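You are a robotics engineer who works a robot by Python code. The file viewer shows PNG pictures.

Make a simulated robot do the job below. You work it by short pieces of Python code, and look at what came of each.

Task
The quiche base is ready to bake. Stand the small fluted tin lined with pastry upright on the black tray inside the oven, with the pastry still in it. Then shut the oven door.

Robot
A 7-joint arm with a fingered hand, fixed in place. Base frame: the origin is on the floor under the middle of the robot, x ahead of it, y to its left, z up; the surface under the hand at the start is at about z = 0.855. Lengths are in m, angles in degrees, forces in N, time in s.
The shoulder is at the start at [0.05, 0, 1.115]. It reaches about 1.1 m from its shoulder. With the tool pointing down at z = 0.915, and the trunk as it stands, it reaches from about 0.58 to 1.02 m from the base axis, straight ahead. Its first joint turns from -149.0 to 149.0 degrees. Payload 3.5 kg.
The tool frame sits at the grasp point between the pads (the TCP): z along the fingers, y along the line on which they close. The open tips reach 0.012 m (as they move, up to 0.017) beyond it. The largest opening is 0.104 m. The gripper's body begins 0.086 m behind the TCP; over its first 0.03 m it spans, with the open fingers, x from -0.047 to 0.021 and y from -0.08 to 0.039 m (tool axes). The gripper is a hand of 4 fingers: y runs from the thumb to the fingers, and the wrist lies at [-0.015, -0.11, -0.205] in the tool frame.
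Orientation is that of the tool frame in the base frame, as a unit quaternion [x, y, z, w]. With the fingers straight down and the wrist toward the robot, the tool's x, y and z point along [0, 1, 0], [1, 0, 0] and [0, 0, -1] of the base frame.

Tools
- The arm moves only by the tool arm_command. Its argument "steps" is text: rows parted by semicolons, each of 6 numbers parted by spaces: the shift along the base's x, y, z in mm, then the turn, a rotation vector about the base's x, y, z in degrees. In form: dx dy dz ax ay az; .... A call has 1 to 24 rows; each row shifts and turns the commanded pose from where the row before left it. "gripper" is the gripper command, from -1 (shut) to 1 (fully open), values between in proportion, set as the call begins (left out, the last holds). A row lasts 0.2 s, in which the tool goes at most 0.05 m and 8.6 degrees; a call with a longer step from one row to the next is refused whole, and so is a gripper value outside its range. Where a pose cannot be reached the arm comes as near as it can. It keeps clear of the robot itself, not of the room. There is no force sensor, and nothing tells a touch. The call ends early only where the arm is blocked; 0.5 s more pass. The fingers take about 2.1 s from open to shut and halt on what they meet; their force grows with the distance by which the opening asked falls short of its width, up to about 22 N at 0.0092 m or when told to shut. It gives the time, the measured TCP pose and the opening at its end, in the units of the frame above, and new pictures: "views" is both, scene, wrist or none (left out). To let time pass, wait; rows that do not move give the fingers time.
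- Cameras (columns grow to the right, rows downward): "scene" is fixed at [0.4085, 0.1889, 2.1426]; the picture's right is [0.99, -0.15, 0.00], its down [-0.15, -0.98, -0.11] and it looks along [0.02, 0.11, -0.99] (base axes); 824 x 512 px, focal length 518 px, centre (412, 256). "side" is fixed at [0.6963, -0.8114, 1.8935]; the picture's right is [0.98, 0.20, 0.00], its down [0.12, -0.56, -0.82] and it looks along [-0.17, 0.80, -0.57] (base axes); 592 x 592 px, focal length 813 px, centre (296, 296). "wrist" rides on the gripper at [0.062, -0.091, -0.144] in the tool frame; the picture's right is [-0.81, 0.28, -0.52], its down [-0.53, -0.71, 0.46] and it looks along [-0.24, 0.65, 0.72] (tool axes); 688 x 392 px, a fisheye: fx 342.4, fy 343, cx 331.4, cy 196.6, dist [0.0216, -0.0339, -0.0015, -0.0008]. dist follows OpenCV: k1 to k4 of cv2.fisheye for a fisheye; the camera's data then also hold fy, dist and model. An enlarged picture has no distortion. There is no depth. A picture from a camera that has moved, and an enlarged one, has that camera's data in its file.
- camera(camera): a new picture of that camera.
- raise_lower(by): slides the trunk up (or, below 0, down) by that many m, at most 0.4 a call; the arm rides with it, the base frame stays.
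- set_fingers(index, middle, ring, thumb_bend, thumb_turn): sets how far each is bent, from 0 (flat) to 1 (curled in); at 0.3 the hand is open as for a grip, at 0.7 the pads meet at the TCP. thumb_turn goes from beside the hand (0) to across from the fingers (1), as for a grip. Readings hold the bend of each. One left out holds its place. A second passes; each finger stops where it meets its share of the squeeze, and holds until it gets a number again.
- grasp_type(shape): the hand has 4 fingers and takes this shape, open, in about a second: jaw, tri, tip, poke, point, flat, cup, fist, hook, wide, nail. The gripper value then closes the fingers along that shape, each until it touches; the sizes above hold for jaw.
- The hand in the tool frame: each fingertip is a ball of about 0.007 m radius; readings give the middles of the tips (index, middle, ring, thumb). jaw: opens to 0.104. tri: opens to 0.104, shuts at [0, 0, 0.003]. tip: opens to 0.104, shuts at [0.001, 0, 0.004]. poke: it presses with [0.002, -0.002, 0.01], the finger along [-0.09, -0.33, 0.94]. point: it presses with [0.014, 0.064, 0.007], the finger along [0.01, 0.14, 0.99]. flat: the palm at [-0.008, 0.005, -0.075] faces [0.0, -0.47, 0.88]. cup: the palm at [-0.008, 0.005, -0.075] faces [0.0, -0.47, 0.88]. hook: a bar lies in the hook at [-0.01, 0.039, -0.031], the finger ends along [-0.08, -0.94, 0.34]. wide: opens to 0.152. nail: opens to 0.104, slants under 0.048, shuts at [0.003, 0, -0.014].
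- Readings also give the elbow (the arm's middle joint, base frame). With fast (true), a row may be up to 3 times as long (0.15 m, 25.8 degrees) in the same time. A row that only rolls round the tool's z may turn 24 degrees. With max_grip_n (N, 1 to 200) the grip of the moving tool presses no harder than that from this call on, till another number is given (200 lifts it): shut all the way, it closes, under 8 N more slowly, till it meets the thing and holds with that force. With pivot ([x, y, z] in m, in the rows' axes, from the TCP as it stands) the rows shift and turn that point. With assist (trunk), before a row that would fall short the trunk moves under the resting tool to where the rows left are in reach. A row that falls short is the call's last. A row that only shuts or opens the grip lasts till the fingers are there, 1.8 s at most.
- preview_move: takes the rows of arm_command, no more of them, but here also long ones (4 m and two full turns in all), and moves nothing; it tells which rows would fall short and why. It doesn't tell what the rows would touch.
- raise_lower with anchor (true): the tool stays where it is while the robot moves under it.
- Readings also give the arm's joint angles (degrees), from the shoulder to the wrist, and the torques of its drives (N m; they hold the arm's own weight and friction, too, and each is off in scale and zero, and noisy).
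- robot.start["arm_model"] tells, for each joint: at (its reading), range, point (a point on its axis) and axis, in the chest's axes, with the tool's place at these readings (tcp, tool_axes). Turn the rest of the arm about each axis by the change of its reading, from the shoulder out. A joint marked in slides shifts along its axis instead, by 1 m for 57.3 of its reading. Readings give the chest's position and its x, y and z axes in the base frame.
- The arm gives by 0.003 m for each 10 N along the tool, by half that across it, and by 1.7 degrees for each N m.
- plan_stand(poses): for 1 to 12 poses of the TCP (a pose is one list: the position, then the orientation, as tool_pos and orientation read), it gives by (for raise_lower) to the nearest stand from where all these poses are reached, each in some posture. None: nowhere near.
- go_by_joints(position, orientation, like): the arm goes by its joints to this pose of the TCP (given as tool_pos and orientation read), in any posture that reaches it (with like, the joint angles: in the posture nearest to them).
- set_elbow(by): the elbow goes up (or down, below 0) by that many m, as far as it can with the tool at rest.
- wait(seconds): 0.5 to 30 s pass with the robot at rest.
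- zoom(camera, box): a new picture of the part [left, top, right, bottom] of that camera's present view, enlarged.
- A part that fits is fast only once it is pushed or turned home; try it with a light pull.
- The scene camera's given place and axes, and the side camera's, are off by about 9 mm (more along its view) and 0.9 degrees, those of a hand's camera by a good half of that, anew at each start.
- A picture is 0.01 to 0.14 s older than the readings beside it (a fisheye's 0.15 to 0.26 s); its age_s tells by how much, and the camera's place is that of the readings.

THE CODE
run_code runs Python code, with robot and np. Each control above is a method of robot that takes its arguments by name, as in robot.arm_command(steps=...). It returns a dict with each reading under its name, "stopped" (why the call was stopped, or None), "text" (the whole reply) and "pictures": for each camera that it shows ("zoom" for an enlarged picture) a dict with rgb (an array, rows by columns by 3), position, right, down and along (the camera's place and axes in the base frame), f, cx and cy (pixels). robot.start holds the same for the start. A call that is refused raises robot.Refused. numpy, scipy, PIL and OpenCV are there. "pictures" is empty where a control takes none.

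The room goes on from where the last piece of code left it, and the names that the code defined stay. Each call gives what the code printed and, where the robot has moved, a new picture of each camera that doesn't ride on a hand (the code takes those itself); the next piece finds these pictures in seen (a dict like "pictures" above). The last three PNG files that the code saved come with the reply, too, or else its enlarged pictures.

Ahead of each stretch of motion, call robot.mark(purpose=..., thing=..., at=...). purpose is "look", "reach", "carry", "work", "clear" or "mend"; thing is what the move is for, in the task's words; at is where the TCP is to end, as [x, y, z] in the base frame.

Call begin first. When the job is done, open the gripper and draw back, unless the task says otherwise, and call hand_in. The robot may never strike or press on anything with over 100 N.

Request:
begin()

```text
The code runs in /workdir/runs/start0.
time_s: 0.0
tool_pos: [0.6626, 0.418, 1.3671]
orientation: [0.707, 0.707, -0.001, 0.001]
finger_gap: 0.1036
shape: jaw
bend: [0.3, 0.3, 0.3, 0.3, 0.97]
fingertips: [[0.0059, 0.0591, 0.0029], [-0.0114, 0.0586, 0.0039], [-0.0279, 0.0586, 0.0003], [0.0003, -0.0594, 0.0018]]
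joint angles: [-38.7, 125.3, 11.2, 11.2, -22.1, -94.5, 30.7]
joint torques: [-0.51, 22.21, 20.79, 15.77, -0.45, 0.39, 0.05]
elbow: [0.487, 0.3502, 1.5145]
trunk travel left (down, up): [-0.6, 0.11]
chest position: [-0.0007, 0.0007, 1.1148]
chest axes: [[1.0, 0.0004, 0.0004], [-0.0004, 1.0, -0.001], [-0.0004, 0.001, 1.0]]
at 0 s; pictures: scene, side
```

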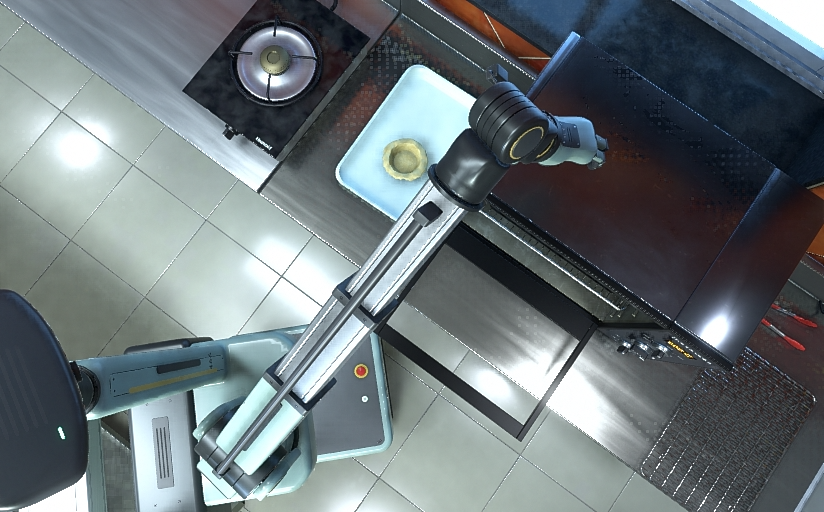

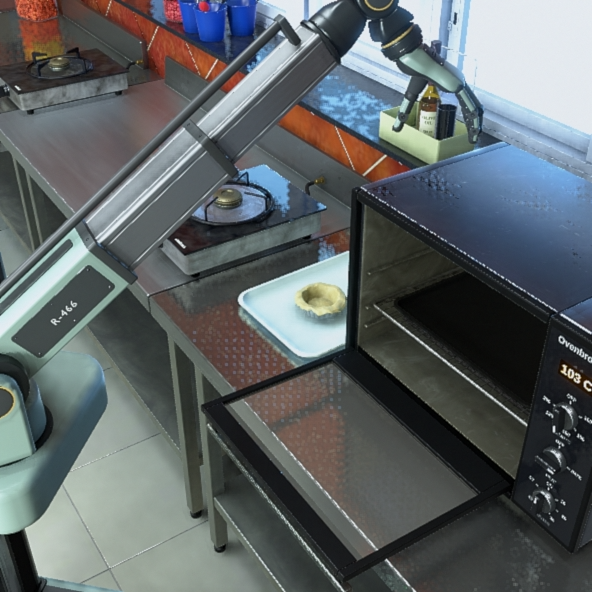

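```python
import numpy as np, json
from PIL import Image
print(robot.start.keys())
print(robot.start['arm_model'])
for k,v in robot.start['pictures'].items():
    print(k,{a:b for a,b in v.items() if a!='rgb'})
w=robot.camera(camera='wrist')
print(w['text'])
print({a:b for a,b in w['pictures']['wrist'].items() if a!='rgb'})
Image.fromarray(w['pictures']['wrist']['rgb']).save('w0.png')
z=robot.zoom(camera='scene',box=[345,110,465,210]); Image.fromarray(z['pictures']['zoom']['rgb']).save('z1.png')
print({a:b for a,b in z['pictures']['zoom'].items() if a!='rgb'}, z['pictures']['zoom']['rgb'].shape)
zs1=z['pictures']['zoom']
z=robot.zoom(camera='side',box=[270,250,370,350]); Image.fromarray(z['pictures']['zoom']['rgb']).save('z2.png')
zs2=z['pictures']['zoom']
print({a:b for a,b in z['pictures']['zoom'].items() if a!='rgb'}, z['pictures']['zoom']['rgb'].shape)
```

```text
dict_keys(['stopped', 'text', 'time_s', 'tool_pos', 'orientation', 'finger_gap', 'shape', 'bend', 'fingertips', 'joint angles', 'joint torques', 'elbow', 'trunk travel left (down, up)', 'chest position', 'chest axes', 'pictures', 'arm_model'])
{'at': [-38.67, 125.33, 11.16, 11.16, -22.14, -94.49, 30.74], 'range': [[-147.0, 147.0], [38.0, 138.0], [0.0, 14.0], [0.0, 14.0], [-164.0, 164.0], [-115.0, 115.0], [-172.0, 172.0]], 'point': [[0.0504, -0.001, -0.1294], [0.0504, -0.0011, 0.0006], [0.3529, 0.2406, 0.2753], [0.4898, 0.3499, 0.3996], [0.4898, 0.3499, 0.3996], [0.5535, 0.4008, 0.4574], [0.5926, 0.4009, 0.4055]], 'axis': [[-0.0004, 0.001, -1.0], [0.6248, -0.7808, -0.001], [0.6372, 0.5091, 0.5786], [0.6372, 0.5091, 0.5786], [0.6372, 0.5091, 0.5786], [0.4087, -0.8597, 0.3065], [0.6015, 0.0012, -0.7989]], 'slides': [False, False, True, True, False, False, False], 'tcp': [0.6639, 0.4161, 0.2522], 'tool_axes':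 [[-0.0004, 1.0, 0.0011], [1.0, 0.0004, -0.0004], [-0.0004, 0.0011, -1.0]]}
scene {'position': array([0.4085, 0.1889, 2.1426]), 'right': array([ 0.9889, -0.1486,  0.    ]), 'down': array([-0.1477, -0.9829, -0.1104]), 'along': array([ 0.0164,  0.1091, -0.9939]), 'f': 517.5, 'cx': 412.0, 'cy': 256.0, 'age_s': 0.031}
wrist {'position': array([0.5714, 0.4812, 1.509 ]), 'right': array([ 0.2761, -0.8099,  0.5176]), 'down': array([-0.7123, -0.5339, -0.4557]), 'along': array([ 0.6454, -0.2428, -0.7242]), 'f': 342.4, 'cx': 331.4, 'cy': 196.6, 'fy': 343.0, 'dist': array([ 0.0216, -0.0339, -0.0015, -0.0008]), 'model': 'fisheye', 'age_s': 0.222}
side {'position': array([ 0.6963, -0.8114,  1.8935]), 'right': array([0.9793, 0.2024, 0.    ]), 'down': array([ 0.116 , -0.5611, -0.8196]), 'along': array([-0.1659,  0.8026, -0.573 ]), 'f': 813.3, 'cx': 296.0, 'cy': 296.0, 'age_s': 0.036}
taken
{'position': array([0.5714, 0.4812, 1.509 ]), 'right': array([ 0.2761, -0.8099,  0.5176]), 'down': array([-0.7123, -0.5339, -0.4557]), 'along': array([ 0.6454, -0.2428, -0.7242]), 'f': 342.4, 'cx': 331.4, 'cy': 196.6, 'fy': 343.0, 'dist': array([ 0.0216, -0.0339, -0.0015, -0.0008]), 'model': 'fisheye', 'age_s': 0.222}
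{'position': array([0.4085, 0.1889, 2.1426]), 'right': array([ 0.9889, -0.1486,  0.    ]), 'down': array([-0.1477, -0.9829, -0.1104]), 'along': array([ 0.0164,  0.1091, -0.9939]), 'f': 2649.7, 'cx': 447.8, 'cy': 747.5, 'age_s': 0.031} (512, 824, 3)
{'position': array([ 0.6963, -0.8114,  1.8935]), 'right': array([0.9793, 0.2024, 0.    ]), 'down': array([ 0.116 , -0.5611, -0.8196]), 'along': array([-0.1659,  0.8026, -0.573 ]), 'f': 4814.5, 'cx': 153.9, 'cy': 272.3, 'age_s': 0.036} (592, 592, 3)
at 0 s; pictures: w0.png, z1.png, z2.png
```

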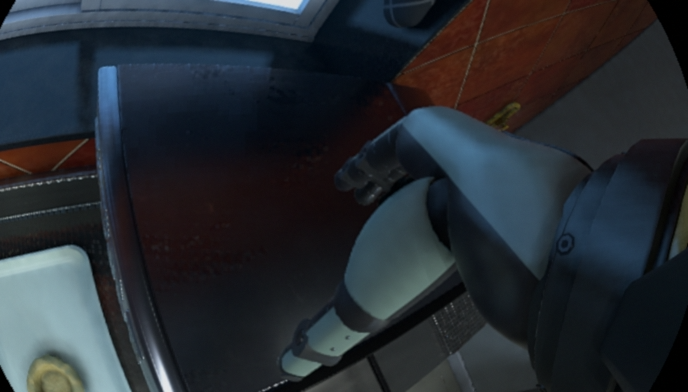

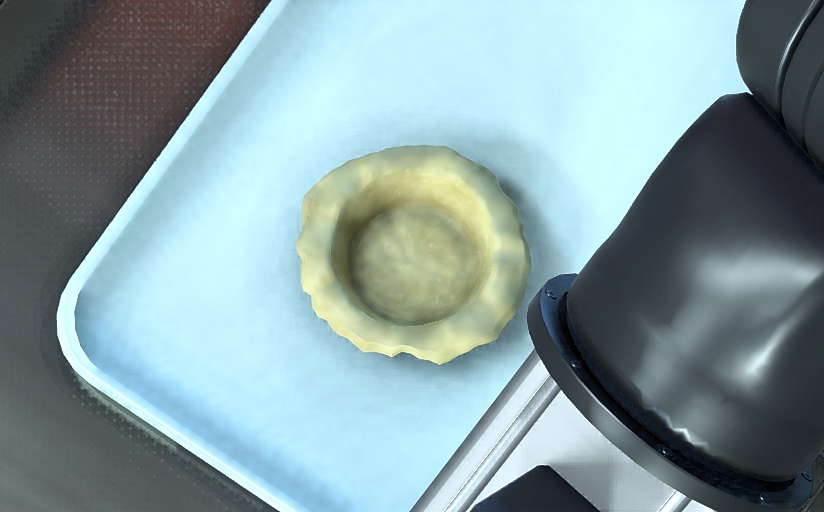

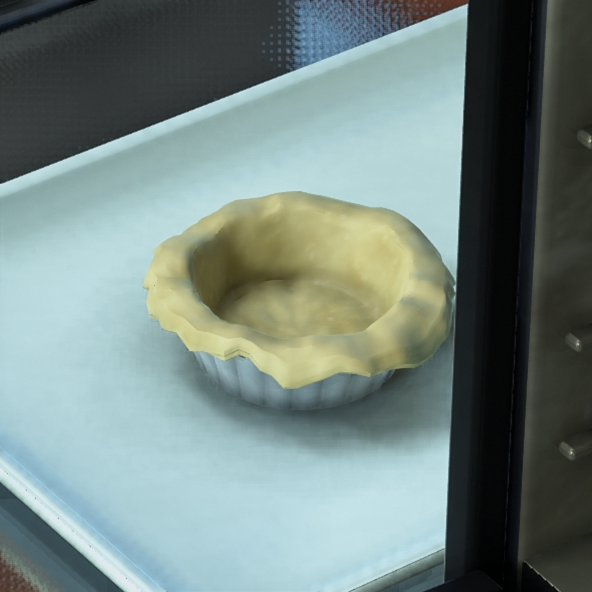

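```python
def zoom(cam,box,name):
    z=robot.zoom(camera=cam,box=box)['pictures']['zoom']
    Image.fromarray(z['rgb']).save(name)
    return z
zA=zoom('side',[330,160,592,422],'a.png')
zB=zoom('side',[180,320,452,592],'b.png')
zC=zoom('scene',[360,170,700,460],'c.png')
for z in (zA,zB,zC): print(z['f'],z['cx'],z['cy'],z['rgb'].shape)
```

```text
1837.6 -76.8 307.3 (592, 592, 3)
1770.0 252.5 -52.2 (592, 592, 3)
913.7 203.7 151.8 (512, 824, 3)
at 0 s; pictures: a.png, b.png, c.png
```

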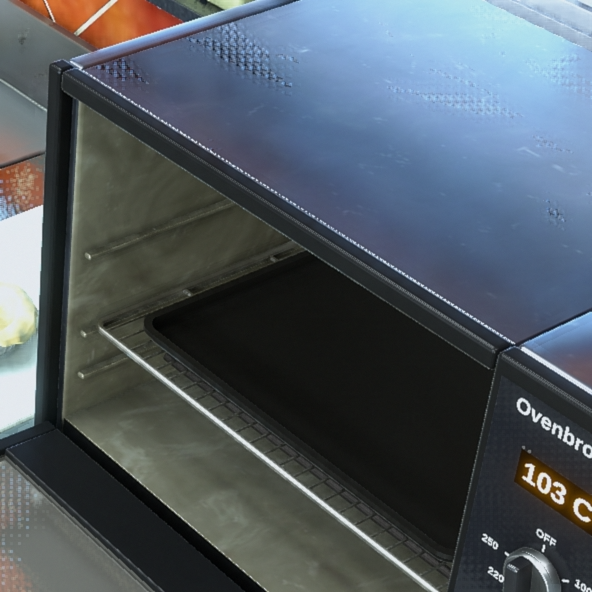

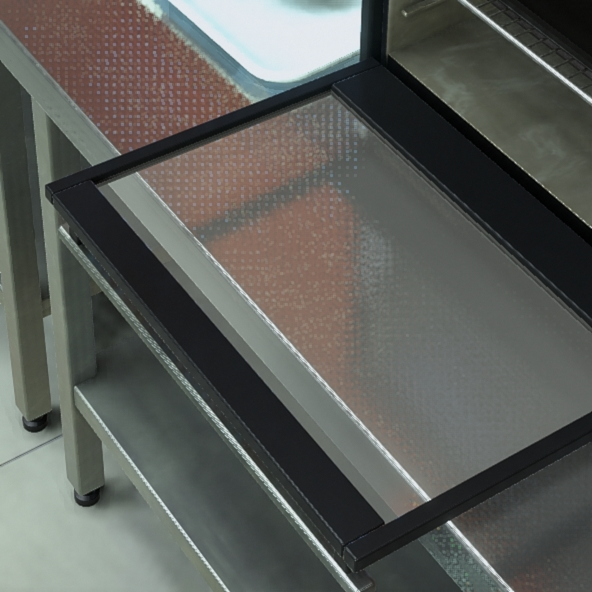

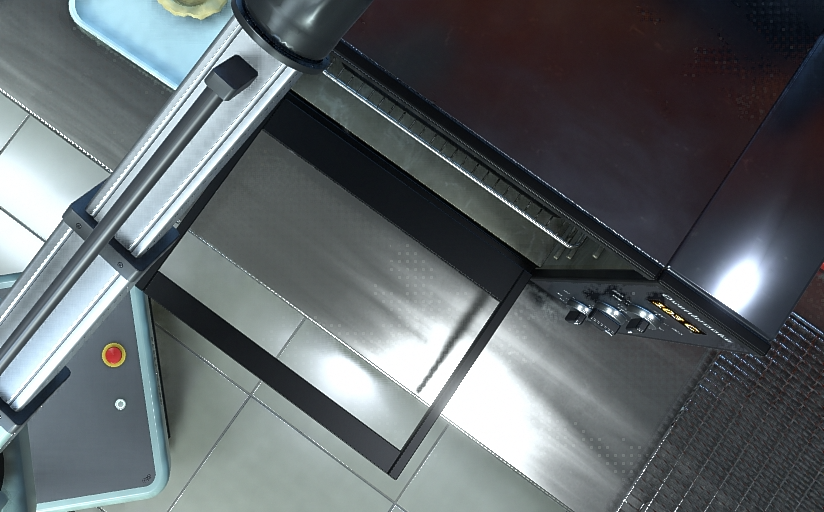

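```python
def ray(c,u,v):
    if c.get('model')=='fisheye':
        import cv2
        K=np.array([[c['f'],0,c['cx']],[0,c['fy'],c['cy']],[0,0,1]])
        x,y=cv2.fisheye.undistortPoints(np.array([[[u,v]]],float),K,np.array(c['dist']))[0,0]
    else:
        x=(u-c['cx'])/c['f']; y=(v-c['cy'])/c['f']
    d=c['right']*x+c['down']*y+c['along']
    return np.array(c['position']),d/np.linalg.norm(d)
def tri(*rs):
    A=np.zeros((3,3));b=np.zeros(3)
    for o,d in rs:
        M=np.eye(3)-np.outer(d,d);A+=M;b+=M@o
    p=np.linalg.solve(A,b)
    return p,[float(np.linalg.norm(np.cross(p-o,d))) for o,d in rs]
def onz(c,u,v,z):
    o,d=ray(c,u,v);return o+d*(z-o[2])/d[2]
def proj(c,p):
    p=np.atleast_2d(p)-c['position']
    X=np.c_[p@c['right'],p@c['down'],p@c['along']]
    if c.get('model')=='fisheye':
        r=np.hypot(X[:,0],X[:,1]);th=np.arctan2(r,X[:,2]);k=c['dist']
        td=th*(1+k[0]*th**2+k[1]*th**4+k[2]*th**6+k[3]*th**8)
        return np.c_[c['cx']+c['f']*td*X[:,0]/r,c['cy']+c['fy']*td*X[:,1]/r]
    return np.c_[c['cx']+c['f']*X[:,0]/X[:,2],c['cy']+c['f']*X[:,1]/X[:,2]]
np.set_printoptions(precision=4,suppress=True)
zD=zoom('scene',[560,270,760,394],'d.png')
zE=zoom('side',[452,290,592,592],'e.png')
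zF=zoom('scene',[470,10,824,230],'f.png')
for z in (zD,zE,zF): print(z['f'],z['cx'],z['cy'],z['rgb'].shape)
print('door FR',tri(ray(zC,395,479),ray(zB,352,559)))
print('door FL',tri(ray(zC,138,287),ray(zB,47,187)))
print('tin',tri(ray(zs1,413,254),ray(zs2,300,285)))
```

```text
2132.2 -609.8 -57.1 (512, 824, 3)
1594.2 11.8 11.8 (592, 592, 3)
1204.4 -134.8 572.5 (512, 824, 3)
door FR (array([ 0.612 , -0.127 ,  0.9462]), [0.006193359197735846, 0.006193359197736024])
door FL (array([0.3244, 0.1605, 0.9473]), [0.006754263250127209, 0.006754263250127124])
tin (array([0.4561, 0.5631, 0.9118]), [0.00877477402540358, 0.00877477402540354])
at 0 s; pictures: d.png, e.png, f.png
```

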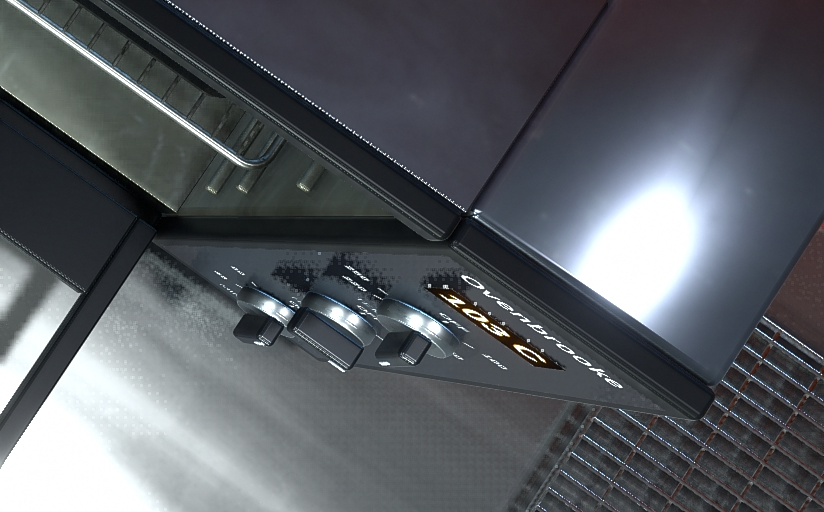

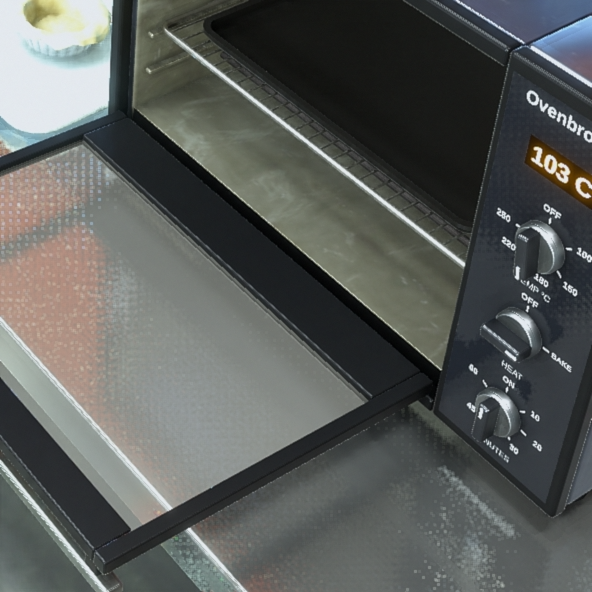

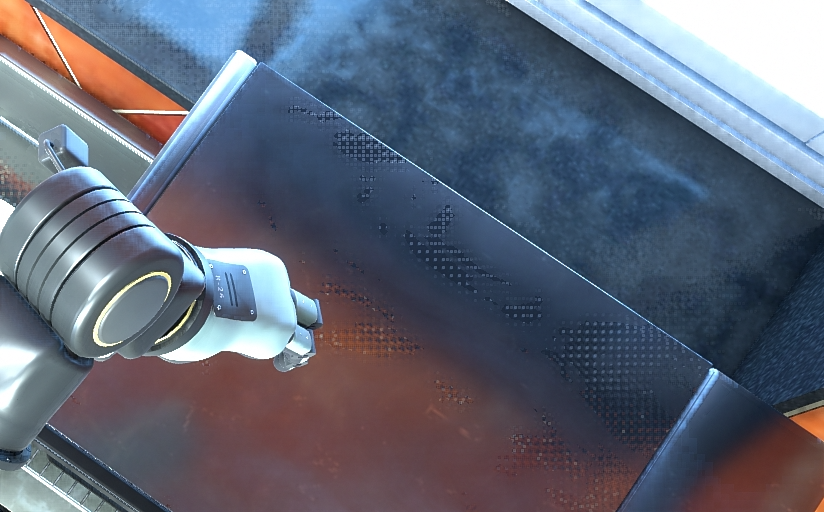

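```python
from scipy.spatial.transform import Rotation as R
S0=robot.start['pictures']
def tips(r):
    return np.array(r['tool_pos'])+R.from_quat(r['orientation']).apply(np.array(r['fingertips']))
print(tips(robot.start))
print(proj(S0['side'],tips(robot.start)),proj(S0['scene'],tips(robot.start)))
from PIL import ImageDraw
def mark(c,pts,name,lines=(),scale=1):
    im=Image.fromarray(c['rgb']).convert('RGB')
    if scale!=1: im=im.resize((im.width*scale,im.height*scale),Image.LANCZOS)
    d=ImageDraw.Draw(im)
    if len(pts):
        for u,v in (proj(c,pts)+0.0)*scale:
            d.ellipse([u-3,v-3,u+3,v+3],outline=(255,0,0))
    for L in lines:
        L=np.array(L); P=np.concatenate([np.linspace(L[i],L[i+1],12) for i in range(len(L)-1)])
        d.line([tuple(x) for x in proj(c,P)*scale],fill=(0,255,0))
    im.save(name)
zG=zoom('side',[375,40,495,160],'g.png'); mark(zG,tips(robot.start),'g.png')
zH=zoom('scene',[520,100,640,190],'h.png'); mark(zH,tips(robot.start),'h.png')
print('top back left',tri(ray(zF,244,53),ray(S0['side'],501,142)))
print('top cavity right front',tri(ray(zD,470,213),ray(zA,516,346)))
print('hinge R',tri(ray(zD,158,229),ray(zE,433,381)))
print('door inner plate corner',tri(ray(zD,82,292),ray(zE,372,397)))
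print('door inner plate corner L',tri(ray(zC,263,128),ray(zE,84,135)))
print('door inner front R',tri(ray(zC,401,451),ray(zB,385,523)))
```

```text
[[0.7217 0.4239 1.3642]
 [0.7212 0.4066 1.3632]
 [0.7212 0.3901 1.3669]
 [0.6032 0.4183 1.3653]]
[[469.242  134.448 ]
 [468.4987 139.4122]
 [468.4424 141.5475]
 [394.2881 129.0671]] [[588.782  132.9389]
 [590.3287 143.862 ]
 [593.1295 153.3486]
 [514.3981 147.1623]]
top back left (array([0.7809, 0.6465, 1.2561]), [0.005620270060773507, 0.005620270060773449])
top cavity right front (array([0.8547, 0.1097, 1.255 ]), [0.006505886741684121, 0.006505886741683889])
hinge R (array([0.8393, 0.0986, 0.9336]), [0.0077655722330844815, 0.007765572233084998])
door inner plate corner (array([0.7913, 0.0709, 0.9348]), [0.008914452242757392, 0.00891445224275733])
door inner plate corner L (array([0.5192, 0.3433, 0.9348]), [0.007961892169525685, 0.007961892169525527])
door inner front R (array([ 0.6271, -0.0946,  0.9435]), [0.007359483558288985, 0.00735948355828905])
at 0 s; pictures: g.png, h.png
```

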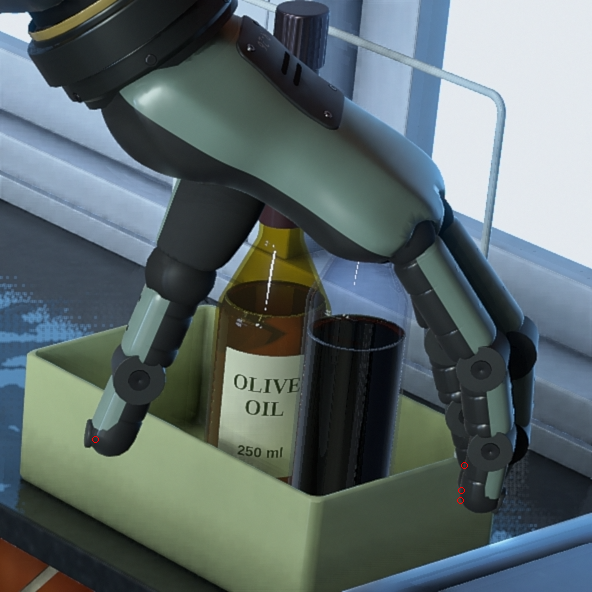

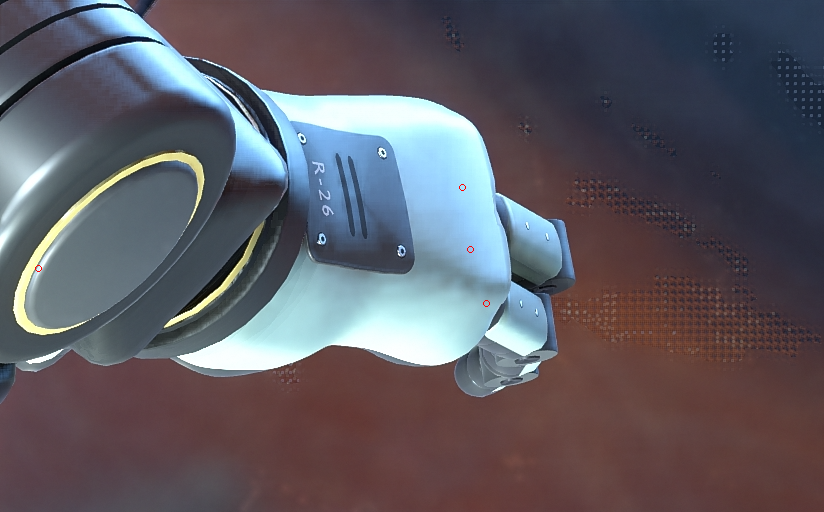

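```python
zI=zoom('side',[150,150,370,370],'i.png')
zJ=zoom('scene',[170,0,490,230],'j.png')
zK=zoom('wrist',[0,20,360,392],'k.png')
print({a:b for a,b in zK.items() if a!='rgb'})
W0=w['pictures']['wrist']
```

```text
{'position': array([0.5714, 0.4812, 1.509 ]), 'right': array([ 0.2761, -0.8099,  0.5176]), 'down': array([-0.7123, -0.5339, -0.4557]), 'along': array([ 0.6454, -0.2428, -0.7242]), 'f': 160.4, 'cx': 343.9, 'cy': 343.9, 'age_s': 0.222}
at 0 s; pictures: i.png, j.png, k.png
```

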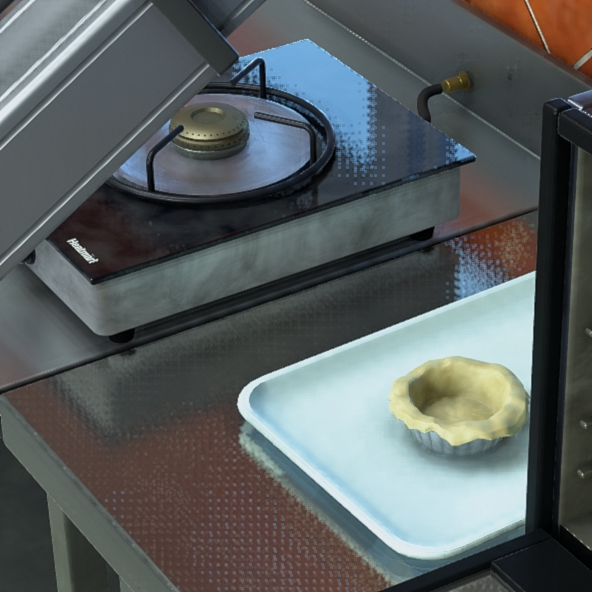

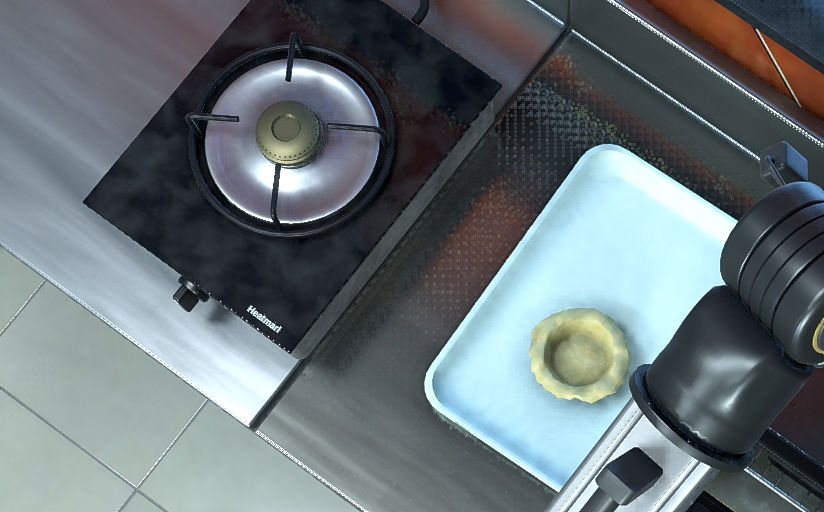

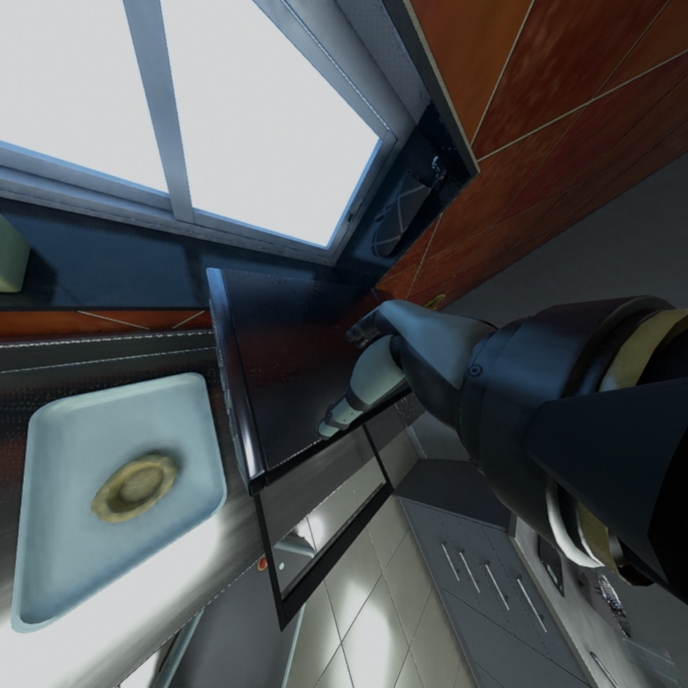

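```python
from scipy.optimize import least_squares
def corr(c,x,kind,Rt=None):
    c=dict(c)
    if kind=='wrist':
        B=np.array([c['right'],c['down'],c['along']]).T
        c['position']=c['position']+B@x[:3]; Q=R.from_rotvec(B@x[3:])
    else:
        c['position']=c['position']+x[:3]; Q=R.from_rotvec(x[3:])
    for k in('right','down','along'): c[k]=Q.apply(c[k])
    return c
T0=tips(robot.start)
OBS=[ # name, kind, cam, u,v, sigma px
('stFR','side',zI,93,282,1.5),('stFR','scene',zJ,291,352,1.5),
('stBR','side',zI,476,158,1.5),('stBR','scene',zJ,501,86,1.5),
('burn','side',zI,209,116,2),('burn','scene',zJ,286,128,2),
('dFL','side',zB,47,187,1.5),('dFL','scene',zC,138,287,1.5),('dFL','wrist',zK,282,629,2),
('dFR','side',zB,352,559,1.5),('dFR','scene',zC,395,479,1.5),('dFR','wrist',zK,391,488,1.5),
('tBL','side',S0['side'],501,142,1.5),('tBL','scene',zF,245,53,3),('tBL','wrist',W0,107,67,2),
('tFR','side',zA,516,346,2),('tFR','scene',zD,470,213,3),
('ipR','side',zE,372,397,1.5),('ipR','scene',zD,82,292,2),
('ipL','side',zE,84,135,1.5),('ipL','scene',zC,263,128,1.5),
('ifR','side',zB,385,523,1.5),('ifR','scene',zC,401,451,1.5),
('tin','side',zs2,300,287,6),('tin','scene',zs1,413,254,3),('tin','wrist',zK,135,488,2),
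('thumb0','side',zG,112,436,4),('ring0','side',zG,480,494,4),('ring0','scene',zH,480,372,4),
('thumb0','wrist',W0,295,363,4),
]
KNOWN={'thumb0':T0[3],'ring0':T0[2]}
def BA(OBS,KNOWN,extra=None,verbose=True):
    names=sorted({o[0] for o in OBS if o[0] not in KNOWN})
    P0=[tri(*[ray(o[2],o[3],o[4]) for o in OBS if o[0]==n])[0] for n in names]
    kinds=['scene','side','wrist']
    sg=np.r_[[.006]*3,[np.radians(.55)]*3,[.006]*3,[np.radians(.55)]*3,[.0033]*3,[np.radians(.32)]*3]
    def unpack(x):
        P=dict(KNOWN);P.update({n:x[18+3*i:21+3*i] for i,n in enumerate(names)})
        return {k:x[6*i:6*i+6] for i,k in enumerate(kinds)},P
    def f(x):
        C,P=unpack(x); r=[x[:18]/sg]
        for n,k,c,u,v,s in OBS:
            r.append((proj(corr(c,C[k],k),P[n])[0]-[u,v])/s)
        if extra: r.append(np.array(extra(P)))
        return np.concatenate(r)
    s=least_squares(f,np.r_[np.zeros(18),np.ravel(P0)],x_scale=0.01)
    C,P=unpack(s.x)
    cov=np.linalg.inv(s.jac.T@s.jac); sd=np.sqrt(np.diag(cov))
    if verbose:
        for k in kinds: print(k,C[k][:3],np.degrees(C[k][3:]))
        for i,n in enumerate(names): print(n,P[n],'uv',uvz(P[n]),'sd',sd[18+3*i:21+3*i])
        r=s.fun[18:18+2*len(OBS)].reshape(-1,2)
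        print([(o[0],o[1],np.round(x,1).tolist()) for o,x in zip(OBS,r) if np.abs(x).max()>1.2])
    return C,P
U=np.array([1,1,0])/2**.5; V=np.array([-1,1,0])/2**.5; Z=np.array([0,0,1.])
def uvz(p): p=np.array(p); return np.array([p@U,p@V,p[...,2]]).T
def xyz(u,v,z): return u*U+v*V+z*Z
ex=lambda P:[(P['dFL'][2]-P['dFR'][2])/.001,(P['ipL'][2]-P['ipR'][2])/.001,(P['stFR'][2]-P['stBR'][2])/.001,(P['tBL'][2]-P['tFR'][2])/.003]
C,P=BA(OBS,KNOWN,ex)
```

```text
scene [-0.0005  0.0047  0.0028] [ 0.7857 -0.2861  0.231 ]
side [ 0.0021  0.0017 -0.0035] [0.0126 0.0269 0.3442]
wrist [ 0.0008 -0.0002 -0.0037] [-0.2561  0.4696 -0.0517]
burn [0.174  0.8609 0.9738] uv [0.7318 0.4857 0.9738] sd [0.0035 0.0067 0.0061]
dFL [0.3206 0.1796 0.9261] uv [ 0.3537 -0.0997  0.9261] sd [0.0026 0.0029 0.0035]
dFR [ 0.6146 -0.111   0.9259] uv [ 0.3561 -0.5131  0.9259] sd [0.0028 0.0028 0.0035]
ifR [ 0.6303 -0.0783  0.9239] uv [ 0.3903 -0.5011  0.9239] sd [0.0027 0.0029 0.004 ]
ipL [0.5185 0.3664 0.9159] uv [ 0.6257 -0.1075  0.9159] sd [0.0022 0.0031 0.0035]
ipR [0.7965 0.0909 0.9159] uv [ 0.6275 -0.4989  0.9159] sd [0.0025 0.0025 0.0035]
stBR [0.4102 0.8955 0.9396] uv [0.9233 0.3432 0.9396] sd [0.0026 0.0057 0.0049]
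stFR [0.1425 0.6246 0.9396] uv [0.5424 0.3409 0.9396] sd [0.0032 0.0046 0.0048]
tBL [0.7842 0.6709 1.2467] uv [ 1.0289 -0.0801  1.2467] sd [0.0023 0.0032 0.0028]
tFR [0.8588 0.1267 1.2454] uv [ 0.6969 -0.5177  1.2454] sd [0.0018 0.0021 0.0021]
tin [0.4522 0.5922 0.8905] uv [0.7385 0.099  0.8905] sd [0.0022 0.0038 0.0051]
[('dFR', 'wrist', [1.2, 1.5]), ('tBL', 'side', [1.5, -0.0]), ('ipR', 'side', [-1.2, 0.4])]
at 0 s; pictures: none, as the robot has not moved
```

```python
def cc(c,k): return corr(c,C[k],k)
def onplane(c,k,u,v,n,d):
    o,r=ray(cc(c,k),u,v); return o+r*(d-o@n)/(r@n)
def linetri(a,b,dirn=V):
    # line with known direction seen at unrelated points in two cameras
    rs=[ray(cc(c,k),u,v) for c,k,u,v in (a,b)]
    N=[np.cross(d,dirn) for o,d in rs]
    A=np.array(N+[dirn]); bb=np.array([N[0]@rs[0][0],N[1]@rs[1][0],0])
    return np.linalg.solve(A,bb)
Vo=(P['dFL']-P['dFR']);Vo/=np.linalg.norm(Vo);print(Vo)
p=linetri((zD,'scene',120,82),(zE,'side',400,214),Vo);print('rack bar',uvz(p))
zr=p[2]
print('rack L',uvz(onplane(zA,'side',102,328,Z,zr)),'rack R',uvz(onplane(zD,'scene',252,163,Z,zr)))
def bright(z,name,g=0.5):
    Image.fromarray((255*(z['rgb']/255.)**g).astype(np.uint8)).save(name)
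zL=zoom('side',[355,265,455,365],'l.png');bright(zL,'l.png')
zM=zoom('scene',[570,265,670,330],'m.png');bright(zM,'m.png')
zN=zoom('side',[190,385,290,485],'n.png');bright(zN,'n.png',.6)
```

```text
[-0.7112  0.703   0.0005]
rack bar [0.7113 0.0037 1.0118]
rack L [ 0.712  -0.1167  1.0118] rack R [ 0.7201 -0.5054  1.0118]
at 0 s; pictures: l.png, m.png, n.png
```

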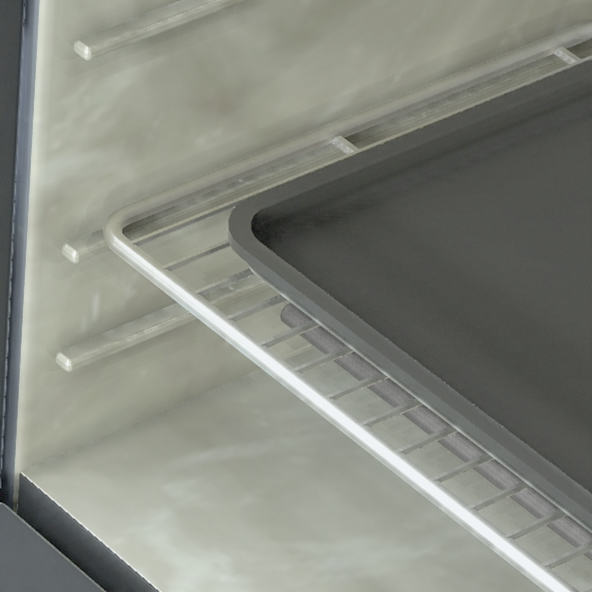

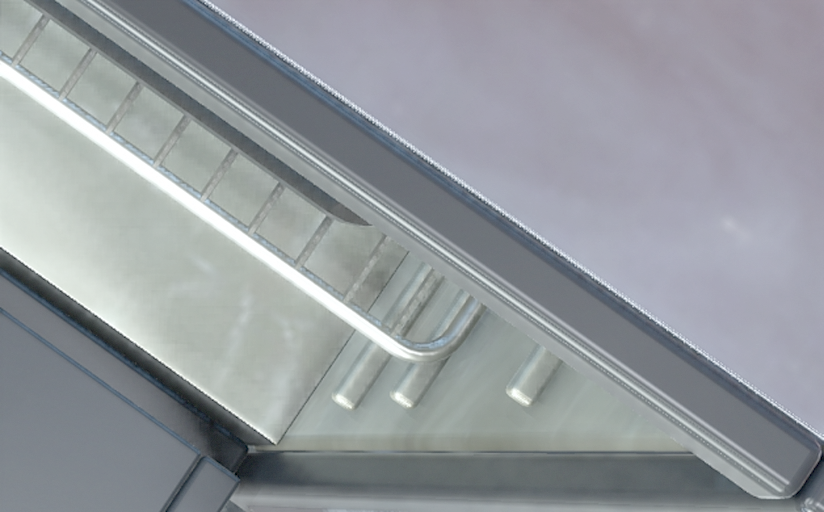

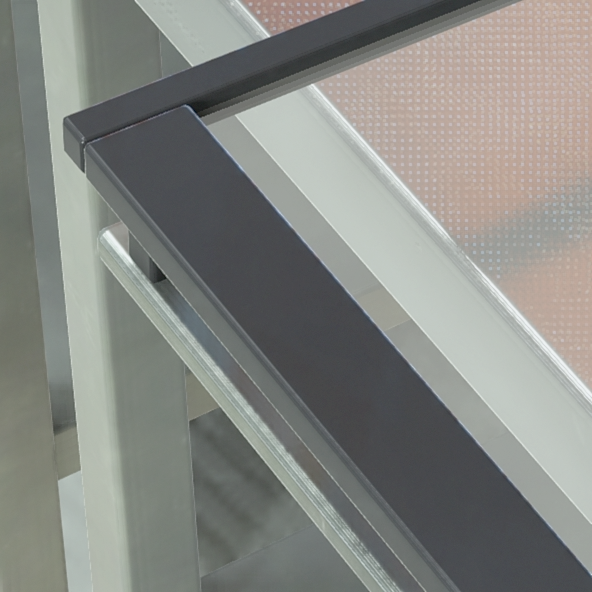

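```python
p=linetri((zM,'scene',200,139),(zL,'side',400,385),Vo);print('tray rim outer',uvz(p))
zt=p[2]
print('tray FL corner',uvz(onplane(zL,'side',229,225,Z,zt)),'FR',uvz(onplane(zM,'scene',350,223,Z,zt)))
print('tray left rim',uvz(onplane(zL,'side',500,92,Z,zt)))
p=linetri((zM,'scene',140,345),(zL,'side',90,530),Vo);print('floor front edge',uvz(p))
print('floor L',uvz(onplane(zL,'side',22,472,Z,p[2])),'floor R',uvz(onplane(zM,'scene',277,444,Z,p[2])))
p=linetri((zM,'scene',560,358),(zA,'side',300,244),Vo);print('top lip lower front edge',uvz(p))
for a in [(66,120),(66,150)]: print(uvz(onplane(zN,'side',*a,V,P['dFL']@V)))
print('handle L end',[uvz(onplane(zN,'side',103,236,V,vv)) for vv in(-.11,-.12,-.13,-.14)])
zO=zoom('side',[300,505,387,592],'o.png');bright(zO,'o.png',.6)
zP=zoom('side',[465,440,565,540],'p.png');bright(zP,'p.png',.5)
zQ=zoom('side',[300,315,400,415],'q.png');bright(zQ,'q.png',.5)
```

```text
tray rim outer [0.7271 0.0038 1.0204]
tray FL corner [ 0.7372 -0.1391  1.0204] FR [ 0.7351 -0.4675  1.0204]
tray left rim [ 0.8575 -0.1286  1.0204]
floor front edge [0.6936 0.0036 0.9134]
floor L [ 0.6939 -0.0974  0.9134] floor R [ 0.6964 -0.517   0.9134]
top lip lower front edge [0.6767 0.0034 1.2341]
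[ 0.3523 -0.0997  0.9288]
[ 0.3515 -0.0997  0.9174]
handle L end [array([ 0.3562, -0.11  ,  0.8886]), array([ 0.3517, -0.12  ,  0.899 ]), array([ 0.3471, -0.13  ,  0.9095]), array([ 0.3426, -0.14  ,  0.92  ])]
at 0 s; pictures: o.png, p.png, q.png
```

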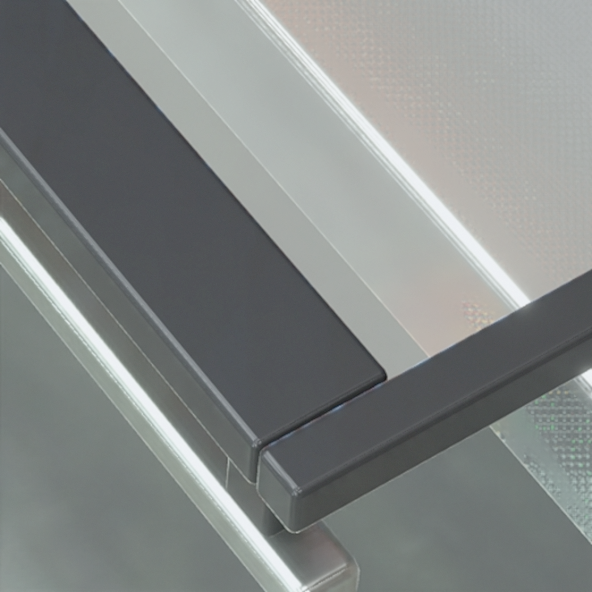

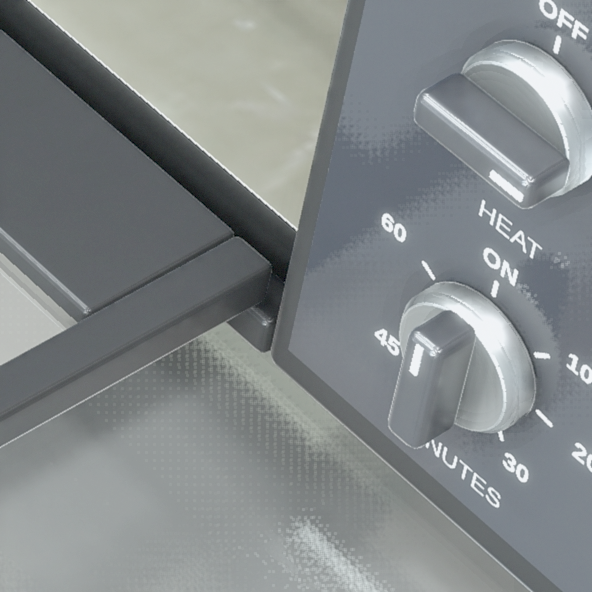

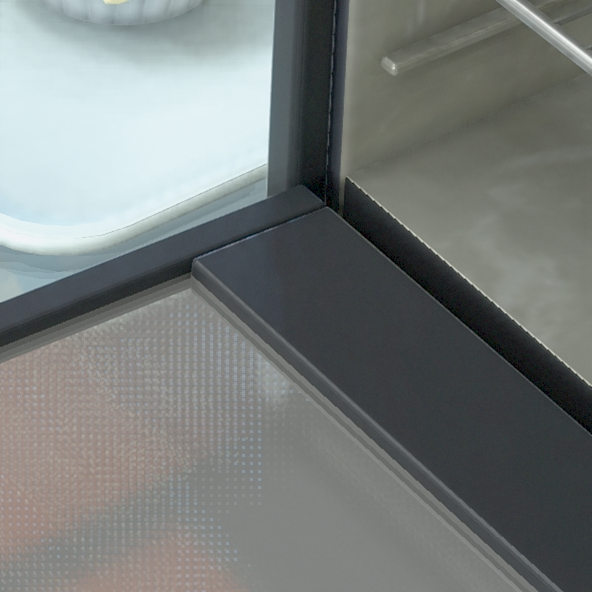

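```python
AM=robot.start['arm_model']
def fk(q):
    Rm=R.identity();t=np.zeros(3);pts=[]
    for i in range(7):
        a=np.array(AM['axis'][i]);a/=np.linalg.norm(a);p=np.array(AM['point'][i]);d=q[i]-AM['at'][i]
        pts.append(Rm.apply(p)+t)
        if AM['slides'][i]: t=t+Rm.apply(a*d/57.3)
        else:
            Q=R.from_rotvec(a*np.radians(d)); t=t+Rm.apply(p-Q.apply(p)); Rm=Rm*Q
    return Rm.apply(AM['tcp'])+t, Rm*R.from_matrix(np.array(AM['tool_axes']).T), np.array(pts)
def ik(p,Rt,chest,q0):
    def f(x):
        q=[x[0],x[1],x[2],x[2],x[3],x[4],x[5]]
        a,b,_=fk(q); return np.r_[(a+[0,0,chest]-p)*10,(b*Rt.inv()).as_rotvec()]
    s=least_squares(f,[q0[0],q0[1],q0[2],q0[4],q0[5],q0[6]]);x=s.x
    return np.array([x[0],x[1],x[2],x[2],x[3],x[4],x[5]])
Rdown=R.from_matrix(np.array([[0,1,0],[1,0,0],[0,0,-1]]).T)
def ori(head,th,roll=0): # head: azimuth from base x, th: pitch up
    return R.from_euler('z',head,degrees=True)*R.from_euler('y',-th,degrees=True)*Rdown*R.from_euler('z',roll,degrees=True)
def path(keys,step=0.04,astep=7):
    # keys: list of (pos,Rot); smooth spline, resampled
    from scipy.interpolate import PchipInterpolator
    from scipy.spatial.transform import Slerp
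    Pk=np.array([k[0] for k in keys]);Rk=R.concatenate([k[1] for k in keys])
    d=[max(np.linalg.norm(Pk[i+1]-Pk[i])/step,np.degrees((Rk[i+1]*Rk[i].inv()).magnitude())/astep) for i in range(len(keys)-1)]
    s=np.r_[0,np.cumsum(d)];n=int(np.ceil(s[-1]*1.08))
    ss=np.linspace(0,s[-1],n+1)
    sp=PchipInterpolator(s,Pk);sl=Slerp(s,Rk)
    return [(sp(x),sl(min(x,s[-1]))) for x in ss]
def rows(poses):
    out=[]
    for (a,A),(b,B) in zip(poses[:-1],poses[1:]):
        out.append(' '.join('%.2f'%x for x in np.r_[(b-a)*1000,np.degrees((B*A.inv()).as_rotvec())]))
    return ';'.join(out)
def sim(poses,chest,q,every=2):
    for i,(p,Rt) in enumerate(poses):
        q=ik(p,Rt,chest,q)
        if i%every==0 or i==len(poses)-1: print(i,uvz(p).round(3),q.round(1),'W',uvz(p+Rt.apply([-.015,-.11,-.205])).round(3))
    return q
for nm,a in dict(FL=(432,400),BL=(600,147),F=(500,462),L=(510,252)).items(): print(nm,uvz(onplane(zJ,'scene',*a,Z,0.875)))
print('pale tray front rim',uvz(linetri((zJ,'scene',500,462),(zI,'side',320,492),Vo)))
print('counter edge',uvz(linetri((zJ,'scene',300,463),(zI,'side',100,508),Vo)))
pts=[(413,146),(463,157),(499,184),(521,215),(530,260),(518,310),(493,342),(441,364),(390,357),(345,343),(312,305),(297,245),(303,197),(345,164)]
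E=np.array([onplane(zs1,'scene',*a,Z,0.887) for a in pts]);
s=least_squares(lambda x:np.hypot(*(E[:,:2]-x[:2]).T)-x[2],[.45,.59,.05]);print('outer',s.x,s.fun)
pts=[(413,168),(470,190),(493,250),(470,305),(413,326),(355,305),(332,250),(355,190)]
E=np.array([onplane(zs1,'scene',*a,Z,0.892) for a in pts]);
s=least_squares(lambda x:np.hypot(*(E[:,:2]-x[:2]).T)-x[2],[.45,.59,.05]);print('inner',s.x)
pts=[(205,375),(245,401),(300,410),(350,402),(385,380)]
for z0 in (0.856,0.86,0.864):
    E=np.array([onplane(zs2,'side',*a,Z,z0) for a in pts]);
    s=least_squares(lambda x:np.hypot(*(E[:,:2]-x[:2]).T)-x[2],[.45,.59,.05]);print('base',z0,s.x)
```

```text
FL [0.601  0.2039 0.875 ]
BL [0.9576 0.2322 0.875 ]
F [0.5901 0.0989 0.875 ]
L [0.7932 0.239  0.875 ]
pale tray front rim [0.5898 0.003  0.8811]
counter edge [0.457  0.0023 0.8521]
outer [0.4529 0.593  0.0567] [-0.0017 -0.0015 -0.0014 -0.0001  0.0007  0.0019  0.0024  0.0003 -0.0037
 -0.001  -0.001   0.0004  0.0047  0.    ]
inner [0.453 0.595 0.04 ]
base 0.856 [0.4511 0.5998 0.0369]
base 0.86 [0.452  0.5944 0.0368]
base 0.864 [0.453  0.5889 0.0366]
at 0 s; pictures: none, as the robot has not moved
```

```python
cur=robot.start
def pose(r): return np.array(r['tool_pos']),R.from_quat(r['orientation'])
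TIN=np.array([0.4525,0.593,0.861])
HEAD=15;TH=35
h=np.array([np.cos(np.radians(HEAD)),np.sin(np.radians(HEAD)),0])
Rg=ori(HEAD,TH)
pre=TIN-0.095*h+[0,0,0.065]
A=pre+[0,0,0.17]
k=[pose(cur),(xyz(.725,.03,1.325),ori(8,15)),(A,Rg)]
ps=path(k,0.045,8)
q=sim(ps,1.115,np.array(cur['joint angles']))
print(robot.preview_move(steps=rows(ps))['text'])
# planned carry with the trunk lowered
def tcp_for(tin,head,th=TH):
    hh=np.array([np.cos(np.radians(head)),np.sin(np.radians(head)),0]); return (tin-0.04*hh+[0,0,0.015],ori(head,th))
k=[tcp_for(TIN,15),tcp_for(TIN+[0,0,.05],15),tcp_for(xyz(.61,-.0,1.03),15),tcp_for(xyz(.59,-.12,1.06),15),tcp_for(xyz(.65,-.24,1.06),15),tcp_for(xyz(.84,-.31,1.05),20),tcp_for(xyz(.84,-.31,1.015),20)]
q=sim(path(k),0.945,q)
```

```text
0 [ 0.764 -0.173  1.367] [-38.9 125.3  11.2  11.2 -22.5 -94.6  30.8] W [ 0.676 -0.105  1.572]
2 [ 0.752 -0.082  1.36 ] [-47.8 125.6  10.1  10.1 -28.5 -92.1  35.1] W [ 0.645 -0.007  1.553]
4 [ 0.738 -0.007  1.341] [-55.9 124.5   9.    9.  -34.8 -88.8  39.2] W [0.613 0.074 1.52 ]
6 [0.717 0.046 1.314] [-62.3 122.6   7.8   7.8 -40.9 -84.9  42.9] W [0.575 0.131 1.478]
8 [0.696 0.088 1.263] [-68.1 118.2   6.3   6.3 -47.7 -79.8  49.1] W [0.537 0.177 1.409]
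10 [0.676 0.123 1.188] [-73.3 110.5   4.7   4.7 -55.8 -73.6  58.2] W [0.501 0.214 1.314]
12 [0.657 0.147 1.096] [-77.3  99.4   3.5   3.5 -65.9 -67.3  71.2] W [0.47  0.238 1.201]
every row is in reach
fingertips at the last pose, as now bent (base frame): [[0.408, 0.586, 1.126], [0.413, 0.57, 1.126], [0.416, 0.553, 1.129], [0.316, 0.556, 1.06]]
0 [0.705 0.119 0.876] [-72.1  93.7   4.1   4.1 -66.9 -60.3  74.7] W [0.517 0.21  0.981]
2 [0.702 0.117 0.942] [-72.1 100.6   4.2   4.2 -63.5 -63.2  67.5] W [0.514 0.208 1.047]
4 [0.661 0.089 0.992] [-71.3 107.1   3.2   3.2 -60.3 -65.6  60.8] W [0.474 0.18  1.097]
6 [0.601 0.043 1.03 ] [-69.3 114.4   1.6   1.6 -56.5 -67.8  52.9] W [0.414 0.134 1.135]
8 [ 0.561 -0.006  1.056] [-64.9 120.9   0.5   0.5 -51.4 -68.4  44.8] W [0.373 0.085 1.161]
10 [ 0.553 -0.081  1.074] [-53.1 124.9   0.2   0.2 -40.7 -64.1  34.2] W [0.365 0.01  1.179]
12 [ 0.57  -0.147  1.075] [-41.9 123.9   0.6   0.6 -30.6 -57.9  26.3] W [ 0.383 -0.056  1.18 ]
14 [ 0.607 -0.211  1.075] [-32.8 120.7   1.7   1.7 -21.7 -51.6  19.5] W [ 0.42  -0.121  1.18 ]
16 [ 0.674 -0.255  1.074] [-28.7 116.5   3.5   3.5 -16.2 -46.1  15.2] W [ 0.484 -0.169  1.179]
18 [ 0.76  -0.283  1.071] [-27.7 112.4   5.8   5.8 -13.7 -41.5  13.3] W [ 0.568 -0.203  1.176]
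20 [ 0.804 -0.293  1.065] [-27.4 110.4   6.9   6.9 -11.3 -39.1  11. ] W [ 0.609 -0.219  1.17 ]
21 [ 0.804 -0.293  1.03 ] [-27.4 107.4   6.6   6.6 -12.  -36.2  12. ] W [ 0.609 -0.219  1.135]
at 0 s; pictures: scene, side
```

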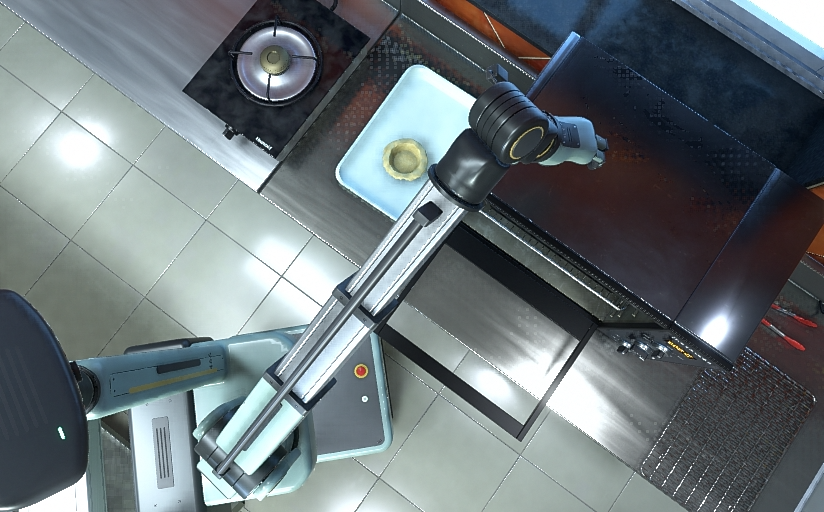

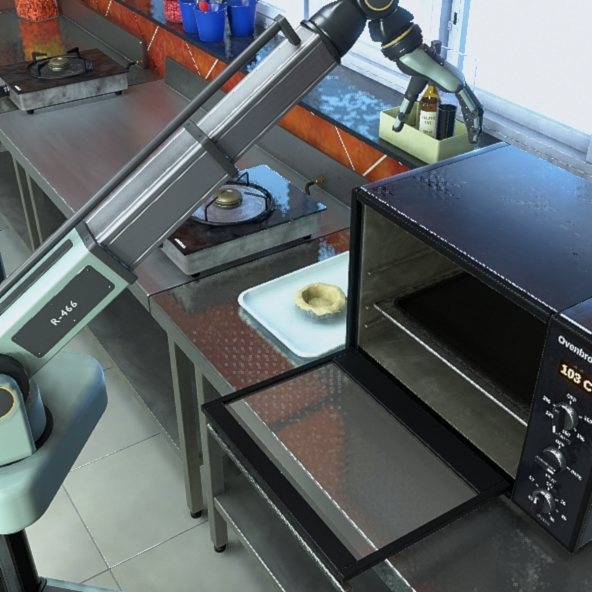

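```python
def rep(r):
    print('stopped',r['stopped'],'t',r['time_s'],'tcp',r['tool_pos'],'uvz',uvz(r['tool_pos']),'gap',r['finger_gap'],'bend',r['bend'])
    print(' q',r['joint angles'],'tq',r['joint torques'],'chest',r['chest position']); print(' tips',r['fingertips'])
pre=TIN-0.095*h+[0,0,0.07]
A=pre+[0,0,0.18]
ps=path([pose(cur),(xyz(.725,.03,1.325),ori(8,15)),(A,Rg)],0.045,8)
robot.mark(purpose='reach',thing='small fluted tin lined with pastry',at=pre.tolist())
cur=robot.arm_command(steps=rows(ps),gripper=-0.3,views='wrist');rep(cur)
W1=cur['pictures']['wrist'];r1=cur
zW1=zoom('wrist',[0,0,688,392],'w1z.png')
Image.fromarray(W1['rgb']).save('w1.png')
print(proj(cc(W1,'wrist'),TIN+[0,0,.03]))
```

```text
stopped None t 3.7 tcp [0.3602, 0.5695, 1.1106] uvz [0.6574 0.148  1.1106] gap 0.0359 bend [0.57, 0.56, 0.56, 0.57, 1.0]
 q [-77.1, 101.2, 3.5, 3.5, -65.0, -67.8, 69.5] tq [-0.01, 18.07, 6.8, 5.17, -0.94, 0.19, 0.05] chest [-0.0006, 0.0011, 1.1153]
 tips [[0.0055, 0.0251, 0.0043], [-0.0103, 0.0258, 0.0043], [-0.027, 0.0265, -0.0001], [-0.0005, -0.0269, 0.0028]]
[[204.085  360.6609]]
at 4 s; pictures: scene, side, w1z.png, w1.png
```

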